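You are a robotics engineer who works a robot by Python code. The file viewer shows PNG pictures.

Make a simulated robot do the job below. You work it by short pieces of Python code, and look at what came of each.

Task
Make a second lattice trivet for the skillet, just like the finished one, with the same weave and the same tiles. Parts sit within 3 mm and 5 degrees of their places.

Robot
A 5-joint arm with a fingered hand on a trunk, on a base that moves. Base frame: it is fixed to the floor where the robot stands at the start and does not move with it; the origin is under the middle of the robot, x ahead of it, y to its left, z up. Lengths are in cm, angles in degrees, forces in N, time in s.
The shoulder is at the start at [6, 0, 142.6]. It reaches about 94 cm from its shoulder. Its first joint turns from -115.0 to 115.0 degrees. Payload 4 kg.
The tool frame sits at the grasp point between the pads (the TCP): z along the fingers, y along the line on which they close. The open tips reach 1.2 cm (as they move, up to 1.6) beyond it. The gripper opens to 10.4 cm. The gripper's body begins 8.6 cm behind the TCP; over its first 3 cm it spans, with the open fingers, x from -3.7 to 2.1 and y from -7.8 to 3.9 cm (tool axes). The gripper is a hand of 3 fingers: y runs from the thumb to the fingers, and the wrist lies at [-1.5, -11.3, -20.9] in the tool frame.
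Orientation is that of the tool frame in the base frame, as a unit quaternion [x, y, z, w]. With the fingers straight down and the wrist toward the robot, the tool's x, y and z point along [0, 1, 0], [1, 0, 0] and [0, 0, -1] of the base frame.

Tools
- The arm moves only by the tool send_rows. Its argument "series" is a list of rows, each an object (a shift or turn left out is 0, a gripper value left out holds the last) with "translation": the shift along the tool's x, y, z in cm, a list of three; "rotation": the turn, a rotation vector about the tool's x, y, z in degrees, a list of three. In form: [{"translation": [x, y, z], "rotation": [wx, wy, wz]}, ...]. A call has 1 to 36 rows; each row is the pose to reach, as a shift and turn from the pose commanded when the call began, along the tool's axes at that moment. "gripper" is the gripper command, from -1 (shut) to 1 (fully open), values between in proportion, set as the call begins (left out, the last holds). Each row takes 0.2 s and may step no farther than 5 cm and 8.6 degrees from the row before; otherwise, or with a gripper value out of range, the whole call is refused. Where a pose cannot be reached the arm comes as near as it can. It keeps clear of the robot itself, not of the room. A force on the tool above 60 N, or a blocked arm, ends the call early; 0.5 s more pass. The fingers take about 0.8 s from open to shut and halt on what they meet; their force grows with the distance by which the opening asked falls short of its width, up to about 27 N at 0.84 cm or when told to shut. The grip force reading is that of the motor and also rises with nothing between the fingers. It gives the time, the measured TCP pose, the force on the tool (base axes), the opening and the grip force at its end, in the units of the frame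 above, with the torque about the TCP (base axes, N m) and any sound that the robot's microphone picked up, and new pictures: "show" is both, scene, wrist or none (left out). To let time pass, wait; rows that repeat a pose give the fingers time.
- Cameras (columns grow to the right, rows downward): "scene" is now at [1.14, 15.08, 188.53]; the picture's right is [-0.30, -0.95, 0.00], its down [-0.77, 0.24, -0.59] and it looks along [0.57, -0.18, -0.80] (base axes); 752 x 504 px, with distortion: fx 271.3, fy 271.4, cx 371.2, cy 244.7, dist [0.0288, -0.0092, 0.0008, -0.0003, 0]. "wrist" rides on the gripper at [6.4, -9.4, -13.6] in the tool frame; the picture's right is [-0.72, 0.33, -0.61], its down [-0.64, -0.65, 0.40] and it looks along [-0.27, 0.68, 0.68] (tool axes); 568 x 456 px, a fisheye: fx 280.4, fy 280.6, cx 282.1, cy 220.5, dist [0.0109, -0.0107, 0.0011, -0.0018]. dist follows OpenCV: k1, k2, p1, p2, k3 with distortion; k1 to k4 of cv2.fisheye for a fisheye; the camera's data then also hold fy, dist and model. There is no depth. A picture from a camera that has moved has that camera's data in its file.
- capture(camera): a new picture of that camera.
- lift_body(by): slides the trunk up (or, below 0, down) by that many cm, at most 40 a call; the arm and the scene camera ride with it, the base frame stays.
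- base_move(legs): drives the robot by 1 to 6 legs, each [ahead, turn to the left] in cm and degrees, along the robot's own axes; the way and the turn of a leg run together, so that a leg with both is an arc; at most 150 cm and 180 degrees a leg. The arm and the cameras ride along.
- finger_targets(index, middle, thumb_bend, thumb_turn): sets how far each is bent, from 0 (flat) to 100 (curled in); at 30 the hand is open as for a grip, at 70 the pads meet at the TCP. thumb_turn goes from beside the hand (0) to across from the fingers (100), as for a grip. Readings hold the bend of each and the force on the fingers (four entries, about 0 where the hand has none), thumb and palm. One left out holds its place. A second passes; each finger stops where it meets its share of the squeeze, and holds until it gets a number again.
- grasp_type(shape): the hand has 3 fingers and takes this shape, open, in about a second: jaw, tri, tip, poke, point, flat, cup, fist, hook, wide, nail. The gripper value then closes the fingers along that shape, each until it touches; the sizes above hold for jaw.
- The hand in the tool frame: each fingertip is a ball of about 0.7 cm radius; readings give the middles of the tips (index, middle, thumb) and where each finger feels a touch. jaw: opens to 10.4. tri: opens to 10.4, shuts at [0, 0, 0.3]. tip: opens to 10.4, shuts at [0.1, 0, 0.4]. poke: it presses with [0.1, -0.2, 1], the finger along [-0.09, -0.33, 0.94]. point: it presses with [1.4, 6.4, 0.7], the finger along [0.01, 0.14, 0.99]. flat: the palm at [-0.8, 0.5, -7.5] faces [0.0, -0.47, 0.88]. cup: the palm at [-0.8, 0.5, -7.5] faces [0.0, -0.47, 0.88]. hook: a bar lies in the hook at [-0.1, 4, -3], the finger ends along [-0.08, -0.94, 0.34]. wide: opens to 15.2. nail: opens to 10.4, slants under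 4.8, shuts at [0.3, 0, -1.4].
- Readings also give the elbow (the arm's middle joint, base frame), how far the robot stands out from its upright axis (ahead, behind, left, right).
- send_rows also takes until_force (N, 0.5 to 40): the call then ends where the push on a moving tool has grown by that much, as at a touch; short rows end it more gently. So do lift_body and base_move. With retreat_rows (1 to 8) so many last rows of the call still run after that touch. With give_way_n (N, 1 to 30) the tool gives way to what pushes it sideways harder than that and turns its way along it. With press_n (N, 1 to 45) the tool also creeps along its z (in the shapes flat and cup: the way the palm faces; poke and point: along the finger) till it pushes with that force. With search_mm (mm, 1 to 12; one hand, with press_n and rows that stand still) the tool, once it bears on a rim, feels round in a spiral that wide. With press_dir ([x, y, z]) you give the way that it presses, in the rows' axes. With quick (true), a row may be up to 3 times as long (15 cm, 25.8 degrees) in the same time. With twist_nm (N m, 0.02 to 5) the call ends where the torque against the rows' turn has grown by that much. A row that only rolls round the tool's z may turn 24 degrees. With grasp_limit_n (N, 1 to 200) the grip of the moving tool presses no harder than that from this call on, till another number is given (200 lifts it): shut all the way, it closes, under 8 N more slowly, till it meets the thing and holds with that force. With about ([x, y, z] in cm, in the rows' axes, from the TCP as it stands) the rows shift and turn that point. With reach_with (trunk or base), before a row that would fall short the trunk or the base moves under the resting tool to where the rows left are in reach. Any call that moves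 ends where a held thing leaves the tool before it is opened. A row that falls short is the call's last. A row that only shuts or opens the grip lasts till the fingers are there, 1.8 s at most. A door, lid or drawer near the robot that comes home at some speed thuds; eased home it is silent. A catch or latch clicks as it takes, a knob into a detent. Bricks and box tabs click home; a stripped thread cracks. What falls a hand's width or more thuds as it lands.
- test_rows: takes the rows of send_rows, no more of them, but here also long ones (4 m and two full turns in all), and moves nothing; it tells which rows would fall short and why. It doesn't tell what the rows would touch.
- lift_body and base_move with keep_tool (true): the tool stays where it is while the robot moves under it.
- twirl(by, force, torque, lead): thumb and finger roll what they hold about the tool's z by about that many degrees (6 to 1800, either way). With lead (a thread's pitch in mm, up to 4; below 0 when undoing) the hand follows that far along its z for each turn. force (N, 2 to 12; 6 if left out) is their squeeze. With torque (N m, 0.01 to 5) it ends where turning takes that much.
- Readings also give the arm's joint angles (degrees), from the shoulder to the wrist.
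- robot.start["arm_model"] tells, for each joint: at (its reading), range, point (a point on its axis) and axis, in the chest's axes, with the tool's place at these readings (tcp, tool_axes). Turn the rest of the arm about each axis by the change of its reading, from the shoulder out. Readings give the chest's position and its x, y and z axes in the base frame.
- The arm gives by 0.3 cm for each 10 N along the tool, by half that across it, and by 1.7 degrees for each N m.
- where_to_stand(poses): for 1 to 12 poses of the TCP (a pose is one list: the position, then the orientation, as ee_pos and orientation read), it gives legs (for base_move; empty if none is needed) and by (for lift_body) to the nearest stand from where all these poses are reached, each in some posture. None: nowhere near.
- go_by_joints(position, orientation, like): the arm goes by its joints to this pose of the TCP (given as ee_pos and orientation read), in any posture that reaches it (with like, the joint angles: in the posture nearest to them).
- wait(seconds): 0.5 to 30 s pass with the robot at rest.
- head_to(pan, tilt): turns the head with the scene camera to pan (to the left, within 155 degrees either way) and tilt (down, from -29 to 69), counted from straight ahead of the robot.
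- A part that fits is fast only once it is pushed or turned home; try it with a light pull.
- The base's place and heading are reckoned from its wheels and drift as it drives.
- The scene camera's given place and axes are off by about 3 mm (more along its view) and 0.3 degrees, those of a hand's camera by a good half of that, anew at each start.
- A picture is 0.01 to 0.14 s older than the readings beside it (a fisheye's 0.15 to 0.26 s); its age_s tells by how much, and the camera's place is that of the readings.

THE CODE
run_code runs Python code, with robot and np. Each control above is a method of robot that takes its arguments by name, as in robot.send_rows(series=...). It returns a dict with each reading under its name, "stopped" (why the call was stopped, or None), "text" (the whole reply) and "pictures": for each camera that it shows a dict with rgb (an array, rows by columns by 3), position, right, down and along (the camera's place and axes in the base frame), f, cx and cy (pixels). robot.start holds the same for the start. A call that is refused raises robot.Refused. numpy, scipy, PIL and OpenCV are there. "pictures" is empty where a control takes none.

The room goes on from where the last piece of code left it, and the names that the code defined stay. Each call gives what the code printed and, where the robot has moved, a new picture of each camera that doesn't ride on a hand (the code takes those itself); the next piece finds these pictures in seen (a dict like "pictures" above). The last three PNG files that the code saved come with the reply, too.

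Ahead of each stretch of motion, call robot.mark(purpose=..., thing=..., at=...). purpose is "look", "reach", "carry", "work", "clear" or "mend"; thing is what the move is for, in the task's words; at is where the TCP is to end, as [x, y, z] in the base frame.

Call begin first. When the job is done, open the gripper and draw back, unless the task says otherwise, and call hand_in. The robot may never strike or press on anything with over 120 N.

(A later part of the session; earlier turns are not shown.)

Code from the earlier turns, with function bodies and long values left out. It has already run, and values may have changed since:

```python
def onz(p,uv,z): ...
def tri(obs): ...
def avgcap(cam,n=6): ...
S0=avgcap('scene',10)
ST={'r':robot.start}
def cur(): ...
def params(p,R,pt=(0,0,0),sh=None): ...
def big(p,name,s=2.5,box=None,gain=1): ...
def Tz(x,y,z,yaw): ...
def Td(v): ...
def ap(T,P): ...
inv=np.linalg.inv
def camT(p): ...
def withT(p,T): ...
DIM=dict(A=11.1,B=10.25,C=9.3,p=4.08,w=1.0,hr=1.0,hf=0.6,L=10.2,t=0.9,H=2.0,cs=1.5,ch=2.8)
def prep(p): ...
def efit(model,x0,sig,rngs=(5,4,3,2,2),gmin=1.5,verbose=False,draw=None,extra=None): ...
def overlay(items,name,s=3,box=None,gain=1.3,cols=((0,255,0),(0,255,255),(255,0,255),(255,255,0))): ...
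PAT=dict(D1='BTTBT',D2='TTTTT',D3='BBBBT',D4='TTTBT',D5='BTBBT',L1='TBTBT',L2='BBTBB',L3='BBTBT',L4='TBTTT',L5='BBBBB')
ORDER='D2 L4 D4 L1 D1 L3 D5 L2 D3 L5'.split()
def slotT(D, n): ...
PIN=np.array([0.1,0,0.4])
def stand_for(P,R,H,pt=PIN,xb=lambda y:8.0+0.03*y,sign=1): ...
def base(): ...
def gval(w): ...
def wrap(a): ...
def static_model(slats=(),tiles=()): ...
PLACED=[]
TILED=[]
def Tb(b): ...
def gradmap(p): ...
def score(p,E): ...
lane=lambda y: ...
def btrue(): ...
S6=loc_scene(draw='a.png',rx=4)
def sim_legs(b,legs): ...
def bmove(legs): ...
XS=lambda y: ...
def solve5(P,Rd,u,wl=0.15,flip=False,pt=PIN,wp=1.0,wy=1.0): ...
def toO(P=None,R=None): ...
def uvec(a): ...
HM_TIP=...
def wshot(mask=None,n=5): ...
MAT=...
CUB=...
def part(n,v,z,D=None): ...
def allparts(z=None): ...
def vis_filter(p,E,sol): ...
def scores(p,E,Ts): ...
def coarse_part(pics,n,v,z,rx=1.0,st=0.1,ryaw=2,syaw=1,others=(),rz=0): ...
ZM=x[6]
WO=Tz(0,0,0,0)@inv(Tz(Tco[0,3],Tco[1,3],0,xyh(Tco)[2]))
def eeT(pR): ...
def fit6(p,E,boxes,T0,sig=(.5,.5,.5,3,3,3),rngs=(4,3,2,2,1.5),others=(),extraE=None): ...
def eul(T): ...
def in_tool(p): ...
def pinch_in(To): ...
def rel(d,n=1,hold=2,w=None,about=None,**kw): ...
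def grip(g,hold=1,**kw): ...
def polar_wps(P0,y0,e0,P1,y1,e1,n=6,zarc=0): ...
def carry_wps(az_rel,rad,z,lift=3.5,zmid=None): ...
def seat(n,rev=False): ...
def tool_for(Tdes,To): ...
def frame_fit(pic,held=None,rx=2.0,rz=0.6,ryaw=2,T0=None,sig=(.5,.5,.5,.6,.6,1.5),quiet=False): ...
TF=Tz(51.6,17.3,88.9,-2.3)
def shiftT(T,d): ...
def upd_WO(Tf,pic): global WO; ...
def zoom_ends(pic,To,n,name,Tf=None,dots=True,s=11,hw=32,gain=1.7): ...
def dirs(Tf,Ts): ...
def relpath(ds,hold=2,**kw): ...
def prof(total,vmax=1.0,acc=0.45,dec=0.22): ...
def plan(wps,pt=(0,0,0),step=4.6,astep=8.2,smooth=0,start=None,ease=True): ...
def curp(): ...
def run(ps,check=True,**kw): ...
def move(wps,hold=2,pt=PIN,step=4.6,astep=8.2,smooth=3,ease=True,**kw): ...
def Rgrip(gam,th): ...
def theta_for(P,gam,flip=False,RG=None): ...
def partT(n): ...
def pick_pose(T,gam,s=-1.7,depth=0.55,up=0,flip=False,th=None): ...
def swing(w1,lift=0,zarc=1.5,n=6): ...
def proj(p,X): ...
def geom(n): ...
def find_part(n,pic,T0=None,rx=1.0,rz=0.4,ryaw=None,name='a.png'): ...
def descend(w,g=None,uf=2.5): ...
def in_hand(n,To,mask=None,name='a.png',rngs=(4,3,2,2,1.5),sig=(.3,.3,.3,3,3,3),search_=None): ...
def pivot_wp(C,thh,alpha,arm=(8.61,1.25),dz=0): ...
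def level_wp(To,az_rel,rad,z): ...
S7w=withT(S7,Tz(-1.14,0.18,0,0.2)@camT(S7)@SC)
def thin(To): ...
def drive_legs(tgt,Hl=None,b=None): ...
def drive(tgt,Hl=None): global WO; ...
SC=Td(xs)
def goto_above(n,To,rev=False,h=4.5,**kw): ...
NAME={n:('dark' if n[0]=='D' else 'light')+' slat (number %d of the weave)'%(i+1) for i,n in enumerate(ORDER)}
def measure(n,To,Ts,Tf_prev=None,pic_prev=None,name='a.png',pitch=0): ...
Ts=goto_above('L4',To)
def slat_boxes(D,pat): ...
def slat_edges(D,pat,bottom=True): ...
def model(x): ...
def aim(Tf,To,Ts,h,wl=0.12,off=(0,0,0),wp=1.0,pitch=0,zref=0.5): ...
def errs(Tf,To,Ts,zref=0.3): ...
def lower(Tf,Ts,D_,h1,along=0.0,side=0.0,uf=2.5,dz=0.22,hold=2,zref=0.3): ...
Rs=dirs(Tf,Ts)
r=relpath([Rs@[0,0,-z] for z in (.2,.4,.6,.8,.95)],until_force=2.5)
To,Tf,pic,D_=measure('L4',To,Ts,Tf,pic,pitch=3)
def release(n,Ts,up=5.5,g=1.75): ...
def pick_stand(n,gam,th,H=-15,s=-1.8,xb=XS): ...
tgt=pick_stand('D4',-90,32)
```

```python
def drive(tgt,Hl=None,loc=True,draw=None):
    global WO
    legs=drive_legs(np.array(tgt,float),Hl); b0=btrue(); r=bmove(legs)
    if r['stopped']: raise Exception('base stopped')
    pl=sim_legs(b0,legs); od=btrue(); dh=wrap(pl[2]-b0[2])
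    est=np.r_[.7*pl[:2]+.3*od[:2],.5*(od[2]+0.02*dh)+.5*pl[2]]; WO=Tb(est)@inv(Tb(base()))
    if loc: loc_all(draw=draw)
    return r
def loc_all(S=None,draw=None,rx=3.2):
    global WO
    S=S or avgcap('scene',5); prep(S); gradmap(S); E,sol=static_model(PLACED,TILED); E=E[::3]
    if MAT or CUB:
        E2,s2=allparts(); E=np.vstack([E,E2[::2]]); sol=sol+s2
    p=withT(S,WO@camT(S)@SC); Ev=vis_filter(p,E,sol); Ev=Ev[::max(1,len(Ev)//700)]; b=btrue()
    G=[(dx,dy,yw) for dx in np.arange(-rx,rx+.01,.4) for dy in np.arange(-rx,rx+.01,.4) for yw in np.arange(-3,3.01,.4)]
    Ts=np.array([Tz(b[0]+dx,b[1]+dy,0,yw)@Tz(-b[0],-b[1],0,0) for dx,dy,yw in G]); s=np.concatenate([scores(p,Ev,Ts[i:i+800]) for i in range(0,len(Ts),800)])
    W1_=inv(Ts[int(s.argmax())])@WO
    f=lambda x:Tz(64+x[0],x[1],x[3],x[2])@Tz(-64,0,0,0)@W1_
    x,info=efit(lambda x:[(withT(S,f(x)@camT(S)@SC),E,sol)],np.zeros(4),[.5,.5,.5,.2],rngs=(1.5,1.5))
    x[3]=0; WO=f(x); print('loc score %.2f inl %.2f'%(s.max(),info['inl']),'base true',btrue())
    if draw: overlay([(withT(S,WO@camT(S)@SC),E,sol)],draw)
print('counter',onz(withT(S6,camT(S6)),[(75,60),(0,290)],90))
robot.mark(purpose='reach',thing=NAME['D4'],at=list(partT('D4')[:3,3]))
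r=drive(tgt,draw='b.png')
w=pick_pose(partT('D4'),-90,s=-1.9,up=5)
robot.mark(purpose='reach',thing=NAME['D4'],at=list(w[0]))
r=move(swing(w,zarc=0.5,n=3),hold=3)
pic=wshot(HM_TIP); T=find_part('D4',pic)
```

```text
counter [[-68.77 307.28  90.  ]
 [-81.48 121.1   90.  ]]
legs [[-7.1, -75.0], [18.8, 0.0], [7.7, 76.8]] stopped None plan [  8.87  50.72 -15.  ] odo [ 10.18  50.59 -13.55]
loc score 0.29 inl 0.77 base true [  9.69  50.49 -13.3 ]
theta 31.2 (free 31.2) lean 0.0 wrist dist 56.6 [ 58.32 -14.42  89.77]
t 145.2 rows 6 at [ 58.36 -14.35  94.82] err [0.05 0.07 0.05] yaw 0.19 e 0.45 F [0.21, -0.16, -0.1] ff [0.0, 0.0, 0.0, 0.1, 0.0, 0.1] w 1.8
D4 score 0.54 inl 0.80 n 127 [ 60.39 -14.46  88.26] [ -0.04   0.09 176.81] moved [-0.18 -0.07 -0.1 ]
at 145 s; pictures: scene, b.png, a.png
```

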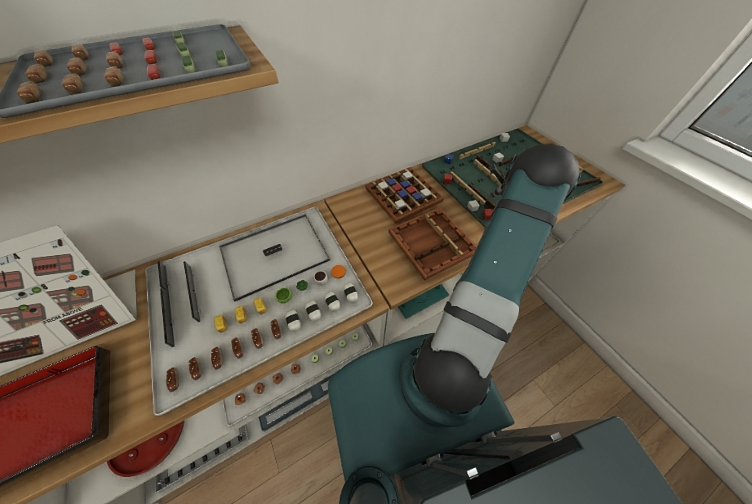

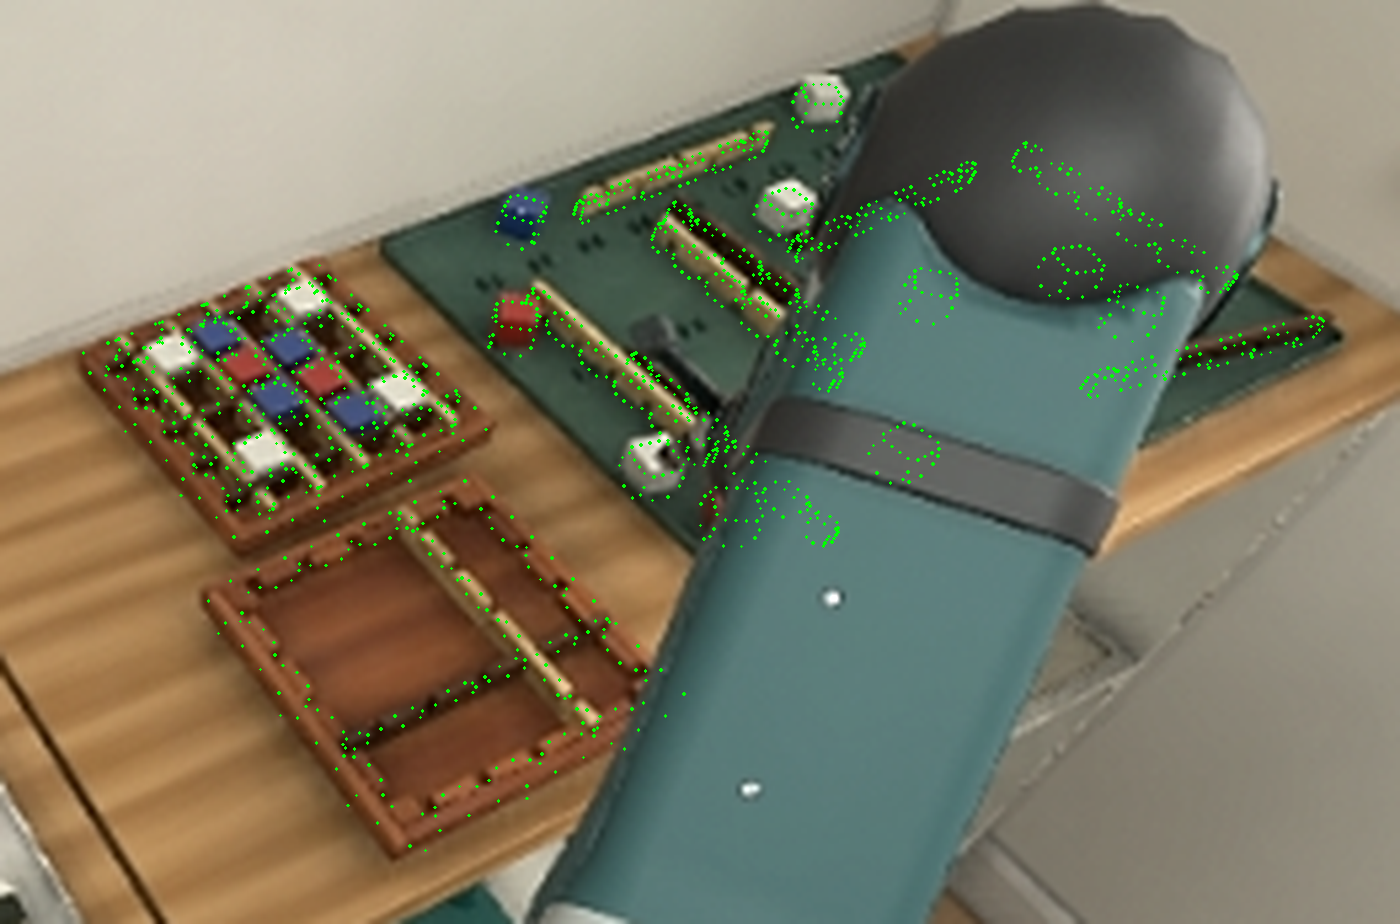

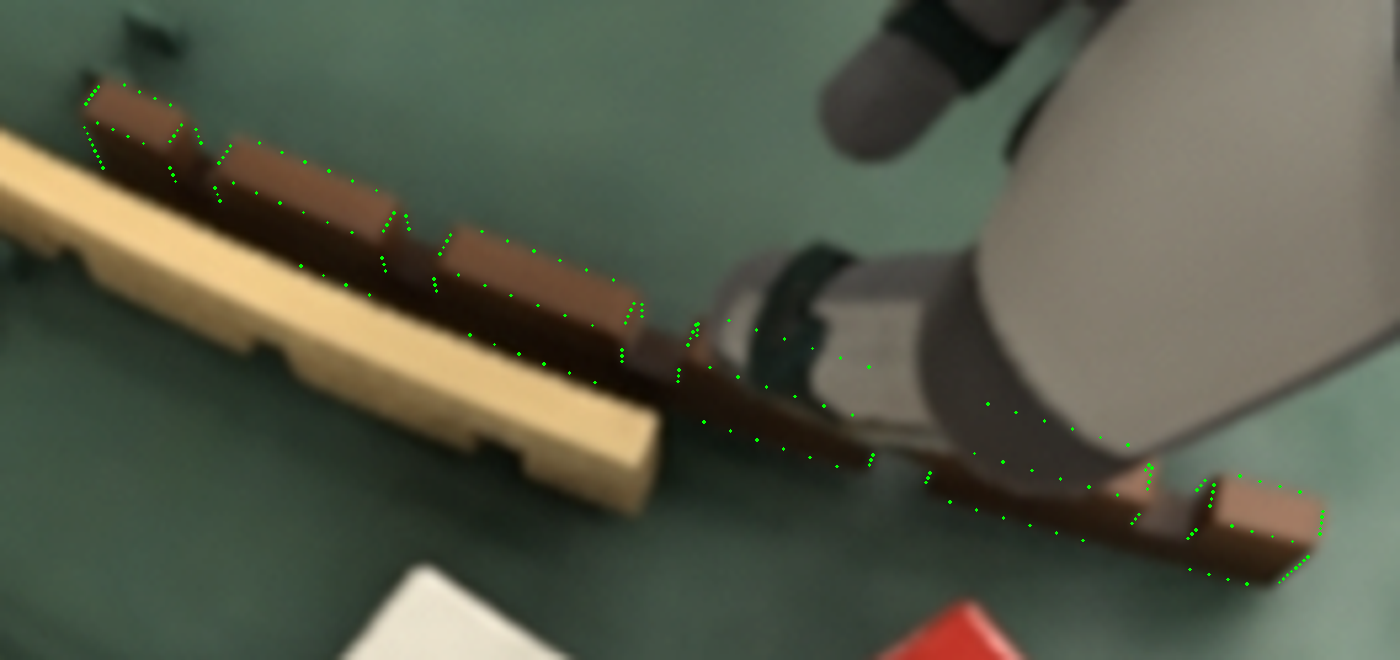

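```python
def pinch_slat(n,T,gam,s=-1.8,depth=0.6,force=10,flip=False,g=None):
    w=pick_pose(T,gam,s=s,depth=depth,flip=flip)
    robot.mark(purpose='reach',thing=NAME[n],at=list(w[0]))
    r=descend(w,g)
    if r['stopped']: raise Exception('touched on the way down')
    To,pic=in_hand(n,inv(eeT(cur()))@T,search_=(0,0),sig=(.3,.3,.3,.5,.5,1),name='b.png')
    c=pinch_in(To); d=np.array([0,-c[1],DIM['H']-depth-c[2]])
    if np.abs(d).max()>0.6: raise Exception('far off')
    if abs(d[1])>0.17 or abs(d[2])>0.17:
        d=(eeT(cur())@To)[:3,:3]@d; r=rel(d,hold=1,until_force=2.5); To=shiftT(To,-cur()[1].T@d)
    grip(-1,grasp_limit_n=force); return To
To=pinch_slat('D4',T,-90,s=-1.9)
wps=carry_wps(42,49,97.5)
robot.mark(purpose='carry',thing=NAME['D4'],at=list(wps[-1][0]))
r=move(wps,hold=1,smooth=2)
To,pic=in_hand('D4',To,search_=(3,5)); print(thin(To),To[:3,1],r['fingertips'])
P,Rd=tool_for(seat('D4'),To); st=stand_for(P,Rd,-10,xb=lambda y:6.0+0.031*y); print(P,st)
```

```text
theta 31.3 (free 31.3) lean 0.0 wrist dist 57.3 [ 58.5  -14.35  89.62]
t 148.6 rows 12 at [ 58.59 -14.3   89.83] err [0.1  0.06 0.21] yaw -0.01 e -0.08 F [0.11, 0.05, -0.11] ff [0.1, 0.0, 0.0, 0.1, 0.0, 0.0] w 1.8
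in hand: score 0.62 inl 0.79 n 123 pinch in part [1.8  0.01 1.48] world angles [  0.1    0.14 176.65]
t 149.7 None w 0.35 gf 10.3 ff [7.0, 0.0, 0.0, 0.0, 7.0, 0.1] tips [[0.16, 0.81, 0.34], [-0.89, -0.42, -4.92], [-0.03, -1.06, 0.33]] F [-0.25, -0.08, 0.54]
t 155.2 rows 25 at [65.09 70.56 97.79] err [ 0.07 -0.18  0.29] yaw -0.43 e 0.01 F [0.9, -0.4, 0.4] ff [9.5, 0.1, 0.0, 0.1, 9.5, 0.0] w 0.36
in hand: score 0.63 inl 0.84 n 122 pinch in part [1.89 0.08 1.43] world angles [  1.06  -2.39 -97.41]
-146.177599888151 [0.08 1.   0.03] [[0.16, 0.81, 0.34], [-0.9, -0.34, -5.77], [-0.01, -1.01, 0.33]]
[55.61 15.24 90.58] (array([  5.57, -13.83]), np.float64(30.120642678906155), np.float64(36.60044470662183), np.float64(107.68726931160948))
at 155 s; pictures: scene, b.png, a.png
```

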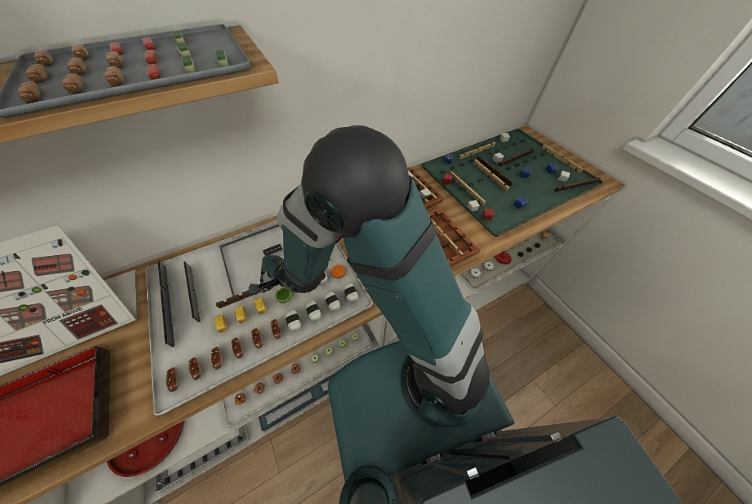

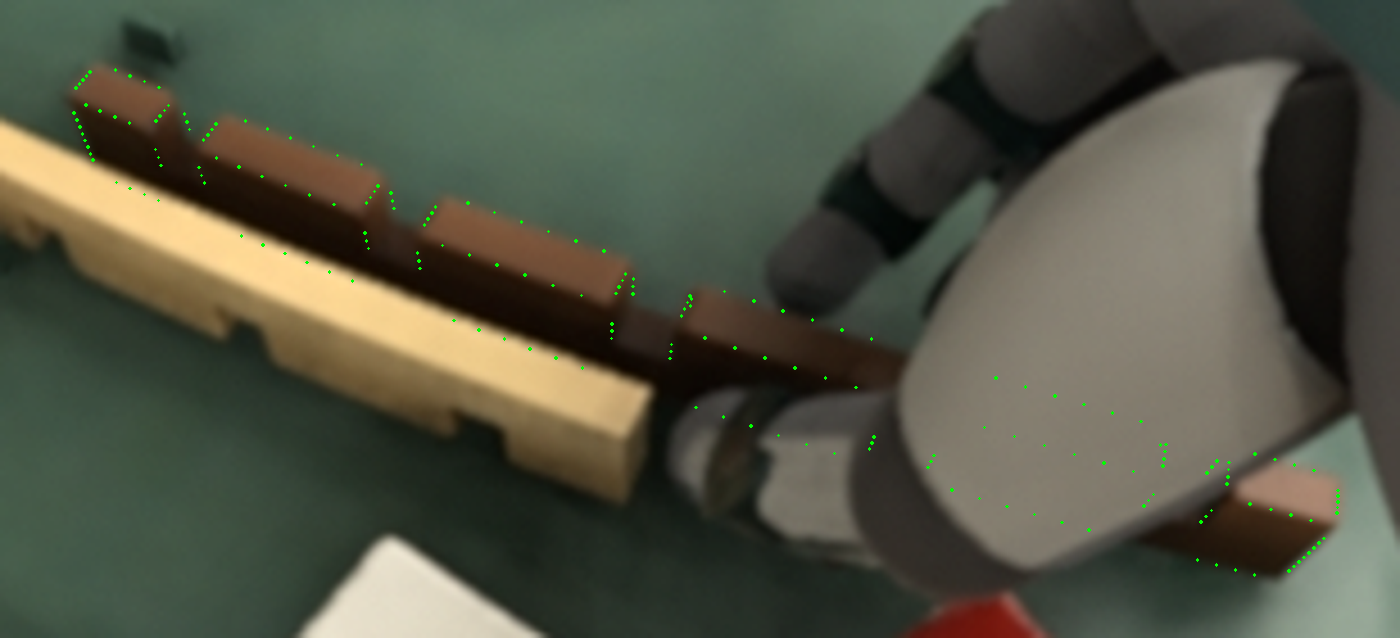

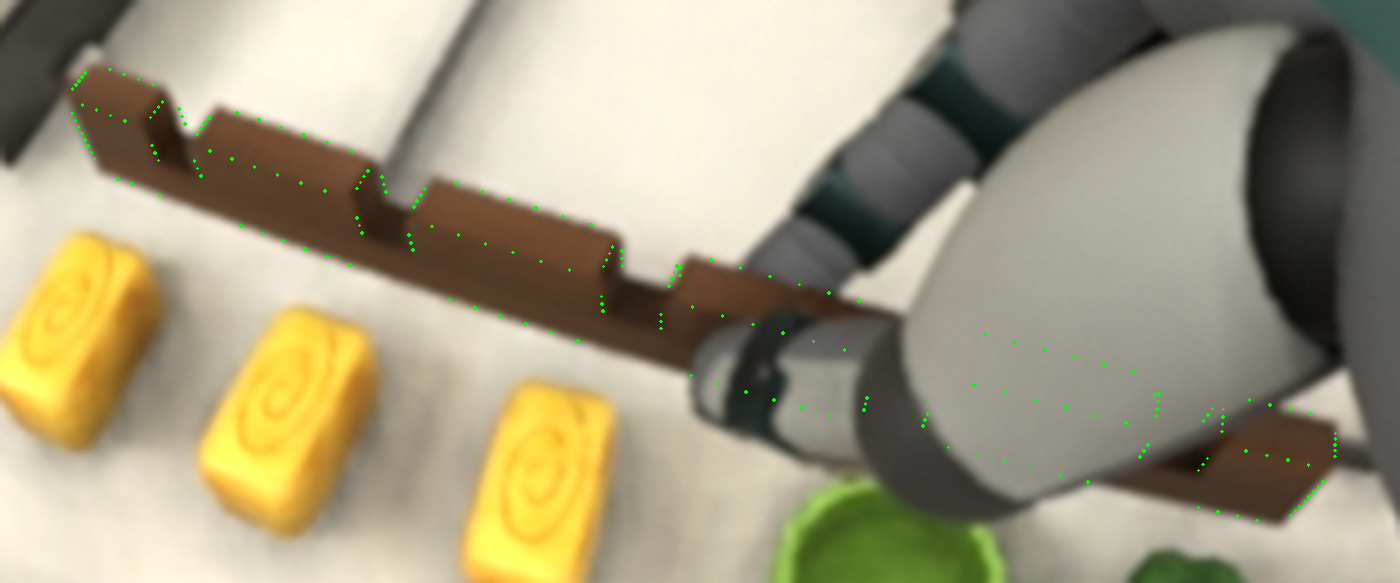

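```python
print('sill corner',tri([(withT(S0,camT(S0)@SC),(534,242)),(S7w,(630,157))]))
for n in list(ORDER): PAT[n+'r']=PAT[n][::-1]; NAME[n+'r']=NAME[n]
def canon(n,To):
    """name, pose and seat with the model's +x along the tool's +x"""
    if To[0,0]<0: return n+'r',To@Tz(0,0,0,180),slotT(DIM,n)@Tz(0,0,0,180)
    return n,To,slotT(DIM,n)
nm,To,Ts=canon('D4',To)
def place_stand(To,Ts,H=-10,pitch=2.5,xb=XS,sign=1):
    P,Rd=tool_for(TF@Ts@Td([0,0,1.5,0,pitch,0]),To); st=stand_for(P,Rd,H,xb=xb,sign=sign); print('place stand',P,st); return np.r_[st[0],H],P
tgt,P=place_stand(To,Ts,H=0,xb=lambda y:6.5+0.031*y)
robot.mark(purpose='carry',thing=NAME['D4'],at=list(toO(P)[0]))
r=drive(tgt,Hl=88.2)
def goto_above(nm,To,Ts,h=4.2,pitch=2.5,**kw):
    Tf=inv(eeT(cur()))@inv(WO)@TF
    w=aim(Tf,To,Ts,h,pitch=pitch,wl=0.2); robot.mark(purpose='carry',thing=NAME[nm],at=list(w[0])); move(swing(w,zarc=0.3,n=3),hold=3,**kw)
goto_above(nm,To,Ts)
To,Tf,pic,D_=measure(nm,To,Ts,pitch=3); print(-To[:3,1],ST['r']['fingertips'])
```

```text
sill corner (array([ 44.49, -68.55, 100.61]), [0.14047094256478837, 0.15181799896315915])
place stand [55.61 15.31 92.16] (array([  6.12, -12.26]), np.float64(28.10381707094817), np.float64(35.20216757508867), np.float64(109.78601843145304))
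legs [[-7.7, 101.5], [-62.3, 0.0], [5.8, -88.2]] stopped None plan [  6.12 -12.26   0.  ] odo [  5.92 -12.52   0.3 ]
loc score 0.17 inl 0.77 base true [  7.66 -12.45   0.92]
aim: lean 0.87 pitch -0.06 yaw 0.01, wrist dist 34.8
t 168.7 rows 6 at [59.17 12.86 94.96] err [-0.02 -0.04  0.1 ] yaw -0.45 e 0.17 F [0.04, -0.32, -0.35] ff [8.9, 0.1, 0.0, 0.1, 8.9, 0.0] w 0.38
in hand: score 0.61 inl 0.88 n 113 pinch in part [-1.93 -0.05  1.39] world angles [ 1.87  2.65 86.6 ]
frame: score 0.74 inl 0.86 n 349 odo [55.07 15.13 89.21] [ 0.38  0.08 -4.18]
base true [  7.7  -12.33   0.78] frame z 89.21
slat vs slot: along -0.074 | +end side 0.005 up 3.76 | -end side -0.252 up 4.83 | lean 1.9
[0.09 0.99 0.05] [[0.14, 0.7, 0.45], [-0.9, -0.34, -5.77], [-0.01, -0.87, 0.21]]
at 169 s; pictures: scene, a.png
```

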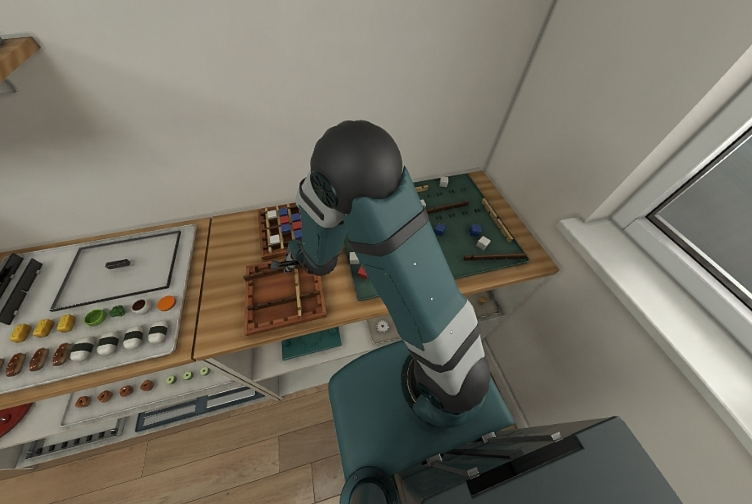

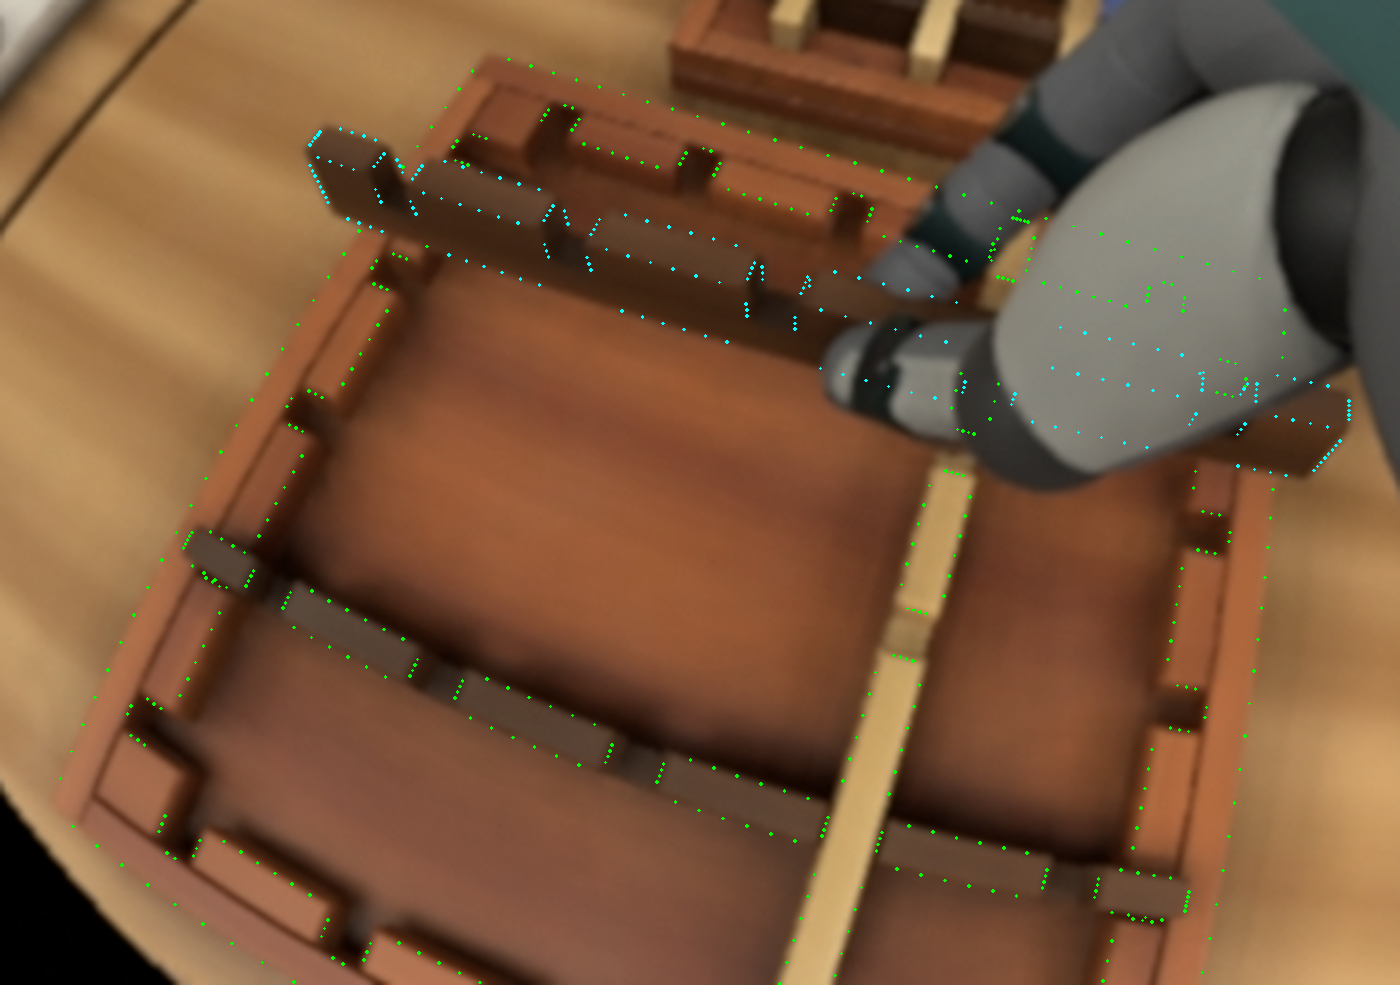

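```python
def ends(D_,zref=0.3):
    a=ap(D_,[DIM['L']-.5,0,zref]); b=ap(D_,[-DIM['L']+.5,0,zref]); return a[1],a[2]-zref,b[1],b[2]-zref
def hover_h(nm,pitch):
    xs_=[(i-2)*DIM['p'] for i in range(5) if PAT[nm][i]=='B']; s=np.sin(np.radians(pitch))
    return max([1.45+9.8*abs(s)]+[2.3+x*s for x in xs_])
G={}
def remeasure(pitch=3,**kw):
    G['To'],G['Tf'],G['pic'],G['D']=measure(G['nm'],G['To'],G['Ts'],G['Tf'],G['pic'],pitch=pitch,**kw); return G['D']
def hover(pitch=2.5,wl=0.15):
    w=aim(G['Tf'],G['To'],G['Ts'],hover_h(G['nm'],pitch),pitch=pitch,wl=wl)
    robot.mark(purpose='carry',thing=NAME[G['nm']],at=list(w[0]))
    move([w],hold=3,step=0.8,astep=2); return remeasure()
def dip(side=-0.02,along=0.0,to=0.62):
    D_=G['D']; fs,fu,ns,nu=ends(D_); Rs=dirs(G['Tf'],G['Ts']); d=np.array([along-D_[0,3],side-fs,0]); H_=fu-to; n=int(np.ceil(H_/0.22))
    pre=[d*.6,d] if np.linalg.norm(d)>0.05 else []
    r=relpath([Rs@v for v in pre+[d+[0,0,-H_*k/n] for k in range(1,n+1)]],until_force=2.5); remeasure(); return r
def home(side=-0.02,along=None,to=0.25):
    D_=G['D']; fs,fu,ns,nu=ends(D_); Rs=dirs(G['Tf'],G['Ts']); e_=side-ns
    sh=e_ if abs(e_)<0.05 else 0.62*e_+0.02*np.sign(e_)
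    d=np.array([0 if along is None else along-D_[0,3],sh,0]); H_=ap(D_,[pinch_in(G['To'])[0],0,0])[2]-to; n=max(1,int(np.ceil(H_/0.2)))
    pre=[d*.6,d] if np.linalg.norm(d)>0.05 else []
    r=relpath([Rs@v for v in pre+[d+[0,0,-H_*k/n] for k in range(1,n+1)]],until_force=2.5); remeasure(); return r
def insert(pitch=2.5,to=0.25):
    D_=hover(pitch); fs,fu,ns,nu=ends(D_)
    if abs(fs)>0.6 or abs(ns-fs)>0.8 or abs(D_[0,3])>0.5: print('HOVER OFF'); return False
    r=dip(); fs,fu,ns,nu=ends(G['D'])
    if r['stopped'] or fu>0.92: print('FAR END NOT IN'); return False
    r=home(to=to); fs,fu,ns,nu=ends(G['D'])
    if fu>0.7 or nu>0.8: print('NOT HOME'); return False
    return True
G.update(nm=nm,To=To,Tf=Tf,pic=pic,D=D_,Ts=Ts)
ok=insert()
```

```text
aim: lean 2.19 pitch -0.08 yaw 0.01, wrist dist 34.9
t 170.6 rows 6 at [59.2  12.82 92.64] err [ 0.18 -0.1  -0.13] yaw 0.18 e -0.25 F [-0.48, 0.16, -0.28] ff [8.9, 0.0, 0.0, 0.0, 8.8, 0.1] w 0.38
in hand: score 0.57 inl 0.84 n 116 pinch in part [-1.93 -0.06  1.37] world angles [ 2.53  2.45 85.94]
frame: score 0.75 inl 0.80 n 339 odo [55.15 15.1  89.12] [ 0.21  0.15 -4.26]
slat vs slot: along -0.093 | +end side -0.048 up 1.62 | -end side -0.109 up 2.52 | lean 2.4
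t 172.6 moved [-0.19  0.12 -0.73] z 91.91 F [0.09, 0.07, -0.23] ff [8.9, 0.0, 0.1, 0.1, 9.0, 0.1] w 0.38
in hand: score 0.55 inl 0.88 n 116 pinch in part [-1.97 -0.08  1.32] world angles [ 3.37  2.1  84.52]
frame: score 0.75 inl 0.76 n 333 odo [54.98 15.21 89.2 ] [ 0.21 -0.12 -4.23]
slat vs slot: along -0.038 | +end side -0.290 up 0.92 | -end side 0.137 up 1.71 | lean 3.6
t 174.9 moved [ 0.03 -0.02 -1.33] z 90.58 F [0.34, -0.47, -0.23] ff [9.2, 0.1, 0.0, 0.1, 9.0, 0.0] w 0.38
in hand: score 0.47 inl 0.87 n 107 pinch in part [-1.95 -0.09  1.33] world angles [ 3.34  0.72 85.46]
frame: score 0.75 inl 0.73 n 312 odo [55.01 15.14 89.11] [ 0.1   0.17 -4.14]
slat vs slot: along 0.018 | +end side -0.092 up 0.02 | -end side 0.034 up 0.28 | lean 3.2
at 175 s; pictures: scene, a.png
```

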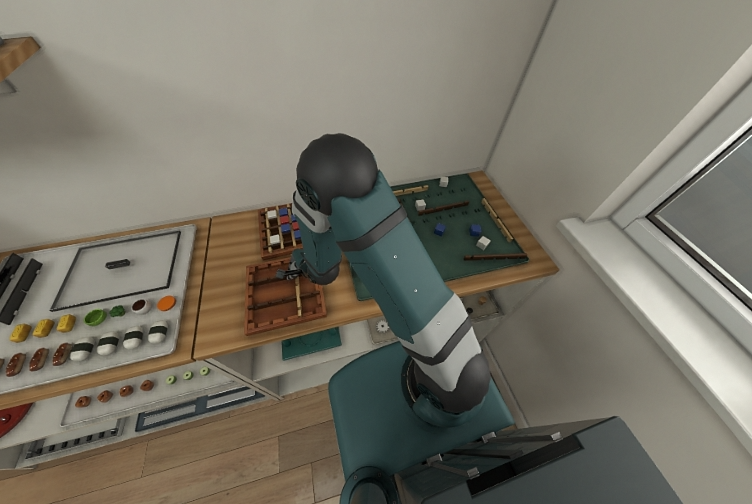

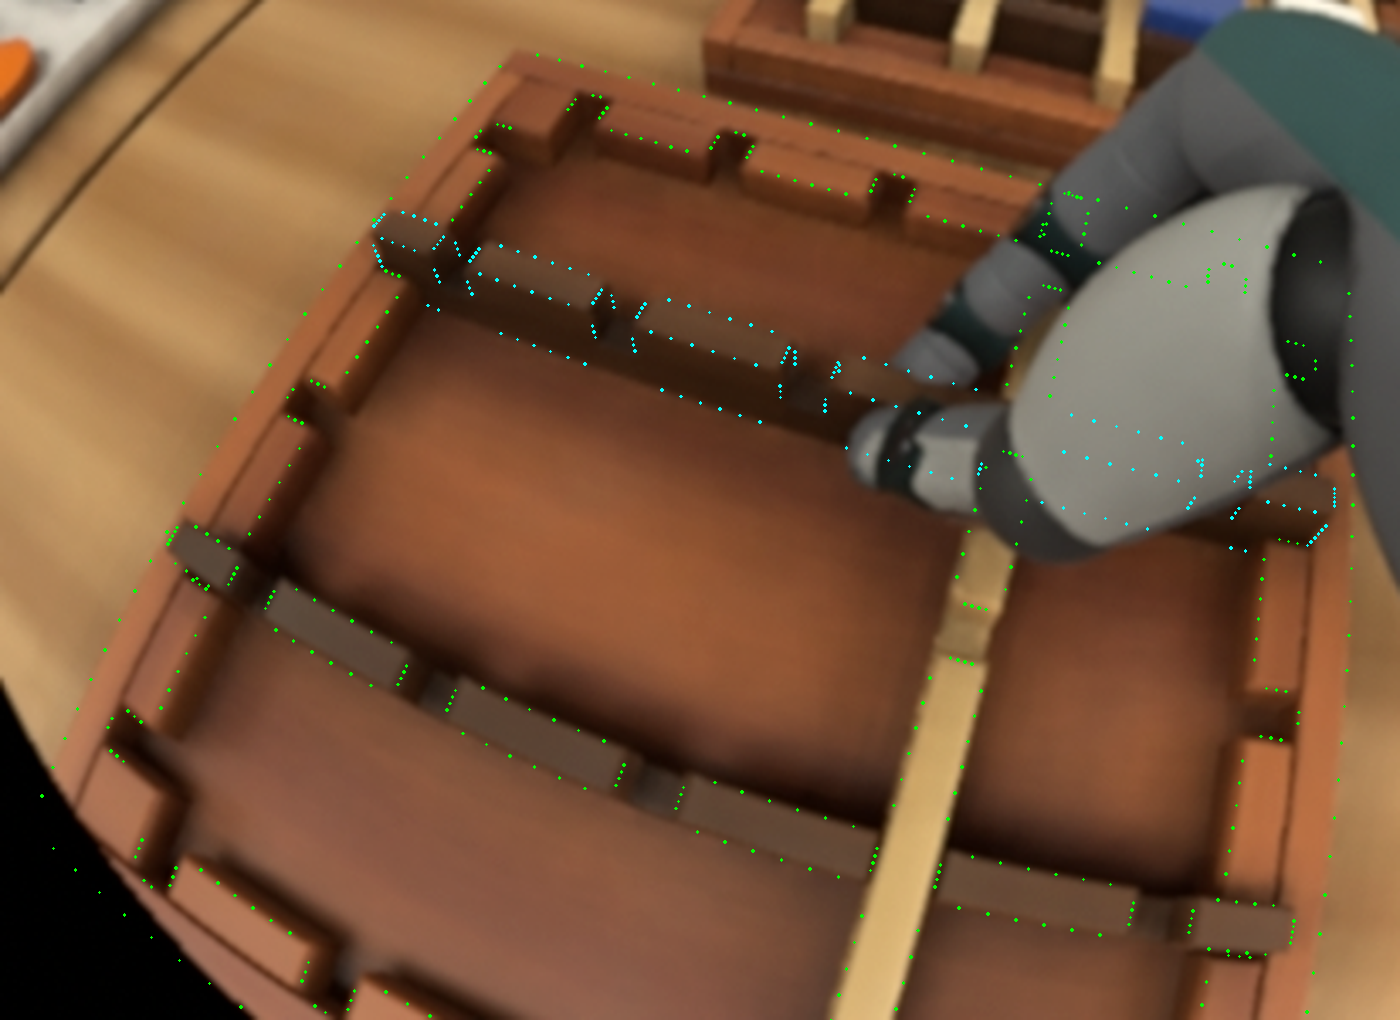

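```python
def release(up=5.5,g=1.75):
    nm,Ts=G['nm'],G['Ts']; n=nm[:2]; upd_WO(G['Tf'],G['pic'])
    P,yaw,e,az,d=params(*cur(),PIN)
    robot.mark(purpose='clear',thing=NAME[n],at=list(P+[0,0,up]))
    grip(gval(g)); move([(P+[0,0,up],yaw,e)],hold=1)
    pic=wshot(HM_TIP); Tf,mf=frame_fit(pic,(inv(eeT(cur()))@inv(WO)@TF@Ts,geom(nm)[1]),rx=0.6,rz=0.3,ryaw=0); upd_WO(Tf,pic)
    To,info,m=fit6(in_tool(pic),*geom(nm),Tf@Ts,rngs=(3,2,2,1.5),sig=(.2,.2,.2,1.5,1,1),others=mf[0][2][:-1]); print('seated inl %.2f'%info['inl'],end=' '); D_=errs(Tf,To,Ts); overlay(mf+m,'c.png')
    PLACED.append(n); MAT.pop(n,None); e_=ends(D_)
    if max(e_[1],e_[3])>0.22: raise Exception('not seated?')
release()
w=pick_pose(partT('L1'),0,s=-1.7,up=5)
robot.mark(purpose='reach',thing=NAME['L1'],at=list(w[0]))
r=move(swing(w),hold=3)
pic=wshot(HM_TIP); T=find_part('L1',pic); big(pic,'b.png',2.2,gain=1.2)
```

```text
base true [  7.74 -12.3    0.74] frame z 89.11
t 176.2 None w 1.85 gf 0.1 ff [0.1, 0.0, 0.1, 0.0, 0.1, 0.0] tips [[0.0, 1.65, 0.41], [-0.79, -0.45, -5.07], [0.07, -1.65, 0.31]] F [0.07, -0.26, -0.11]
t 177.4 rows 4 at [59.18 12.98 96.07] err [ 0.14  0.06 -0.01] yaw -0.11 e -0.04 F [0.2, -0.2, -0.7] ff [0.0, 0.0, 0.1, 0.0, 0.0, 0.0] w 1.84
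frame: score 0.75 inl 0.83 n 345 odo [55.09 15.26 89.49] [ 0.24  0.24 -4.25]
base true [  7.72 -12.51   0.85] frame z 89.49
seated inl 0.83 slat vs slot: along -0.007 | +end side -0.059 up -0.02 | -end side -0.015 up 0.10 | lean -1.1
theta -10.9 (free -10.9) lean -0.0 wrist dist 59.9 [ 83.92 -37.52  89.77]
t 181.3 rows 16 at [ 83.87 -37.64  94.8 ] err [-0.05 -0.12  0.03] yaw -0.08 e 0.17 F [-0.28, 0.07, -0.04] ff [0.1, 0.1, 0.0, 0.0, 0.0, 0.0] w 1.84
L1 score 0.80 inl 0.88 n 161 [ 83.89 -35.92  88.27] [  0.03  -0.03 -94.45] moved [ 0.1  -0.14 -0.09]
at 181 s; pictures: scene, c.png, a.png, b.png
```

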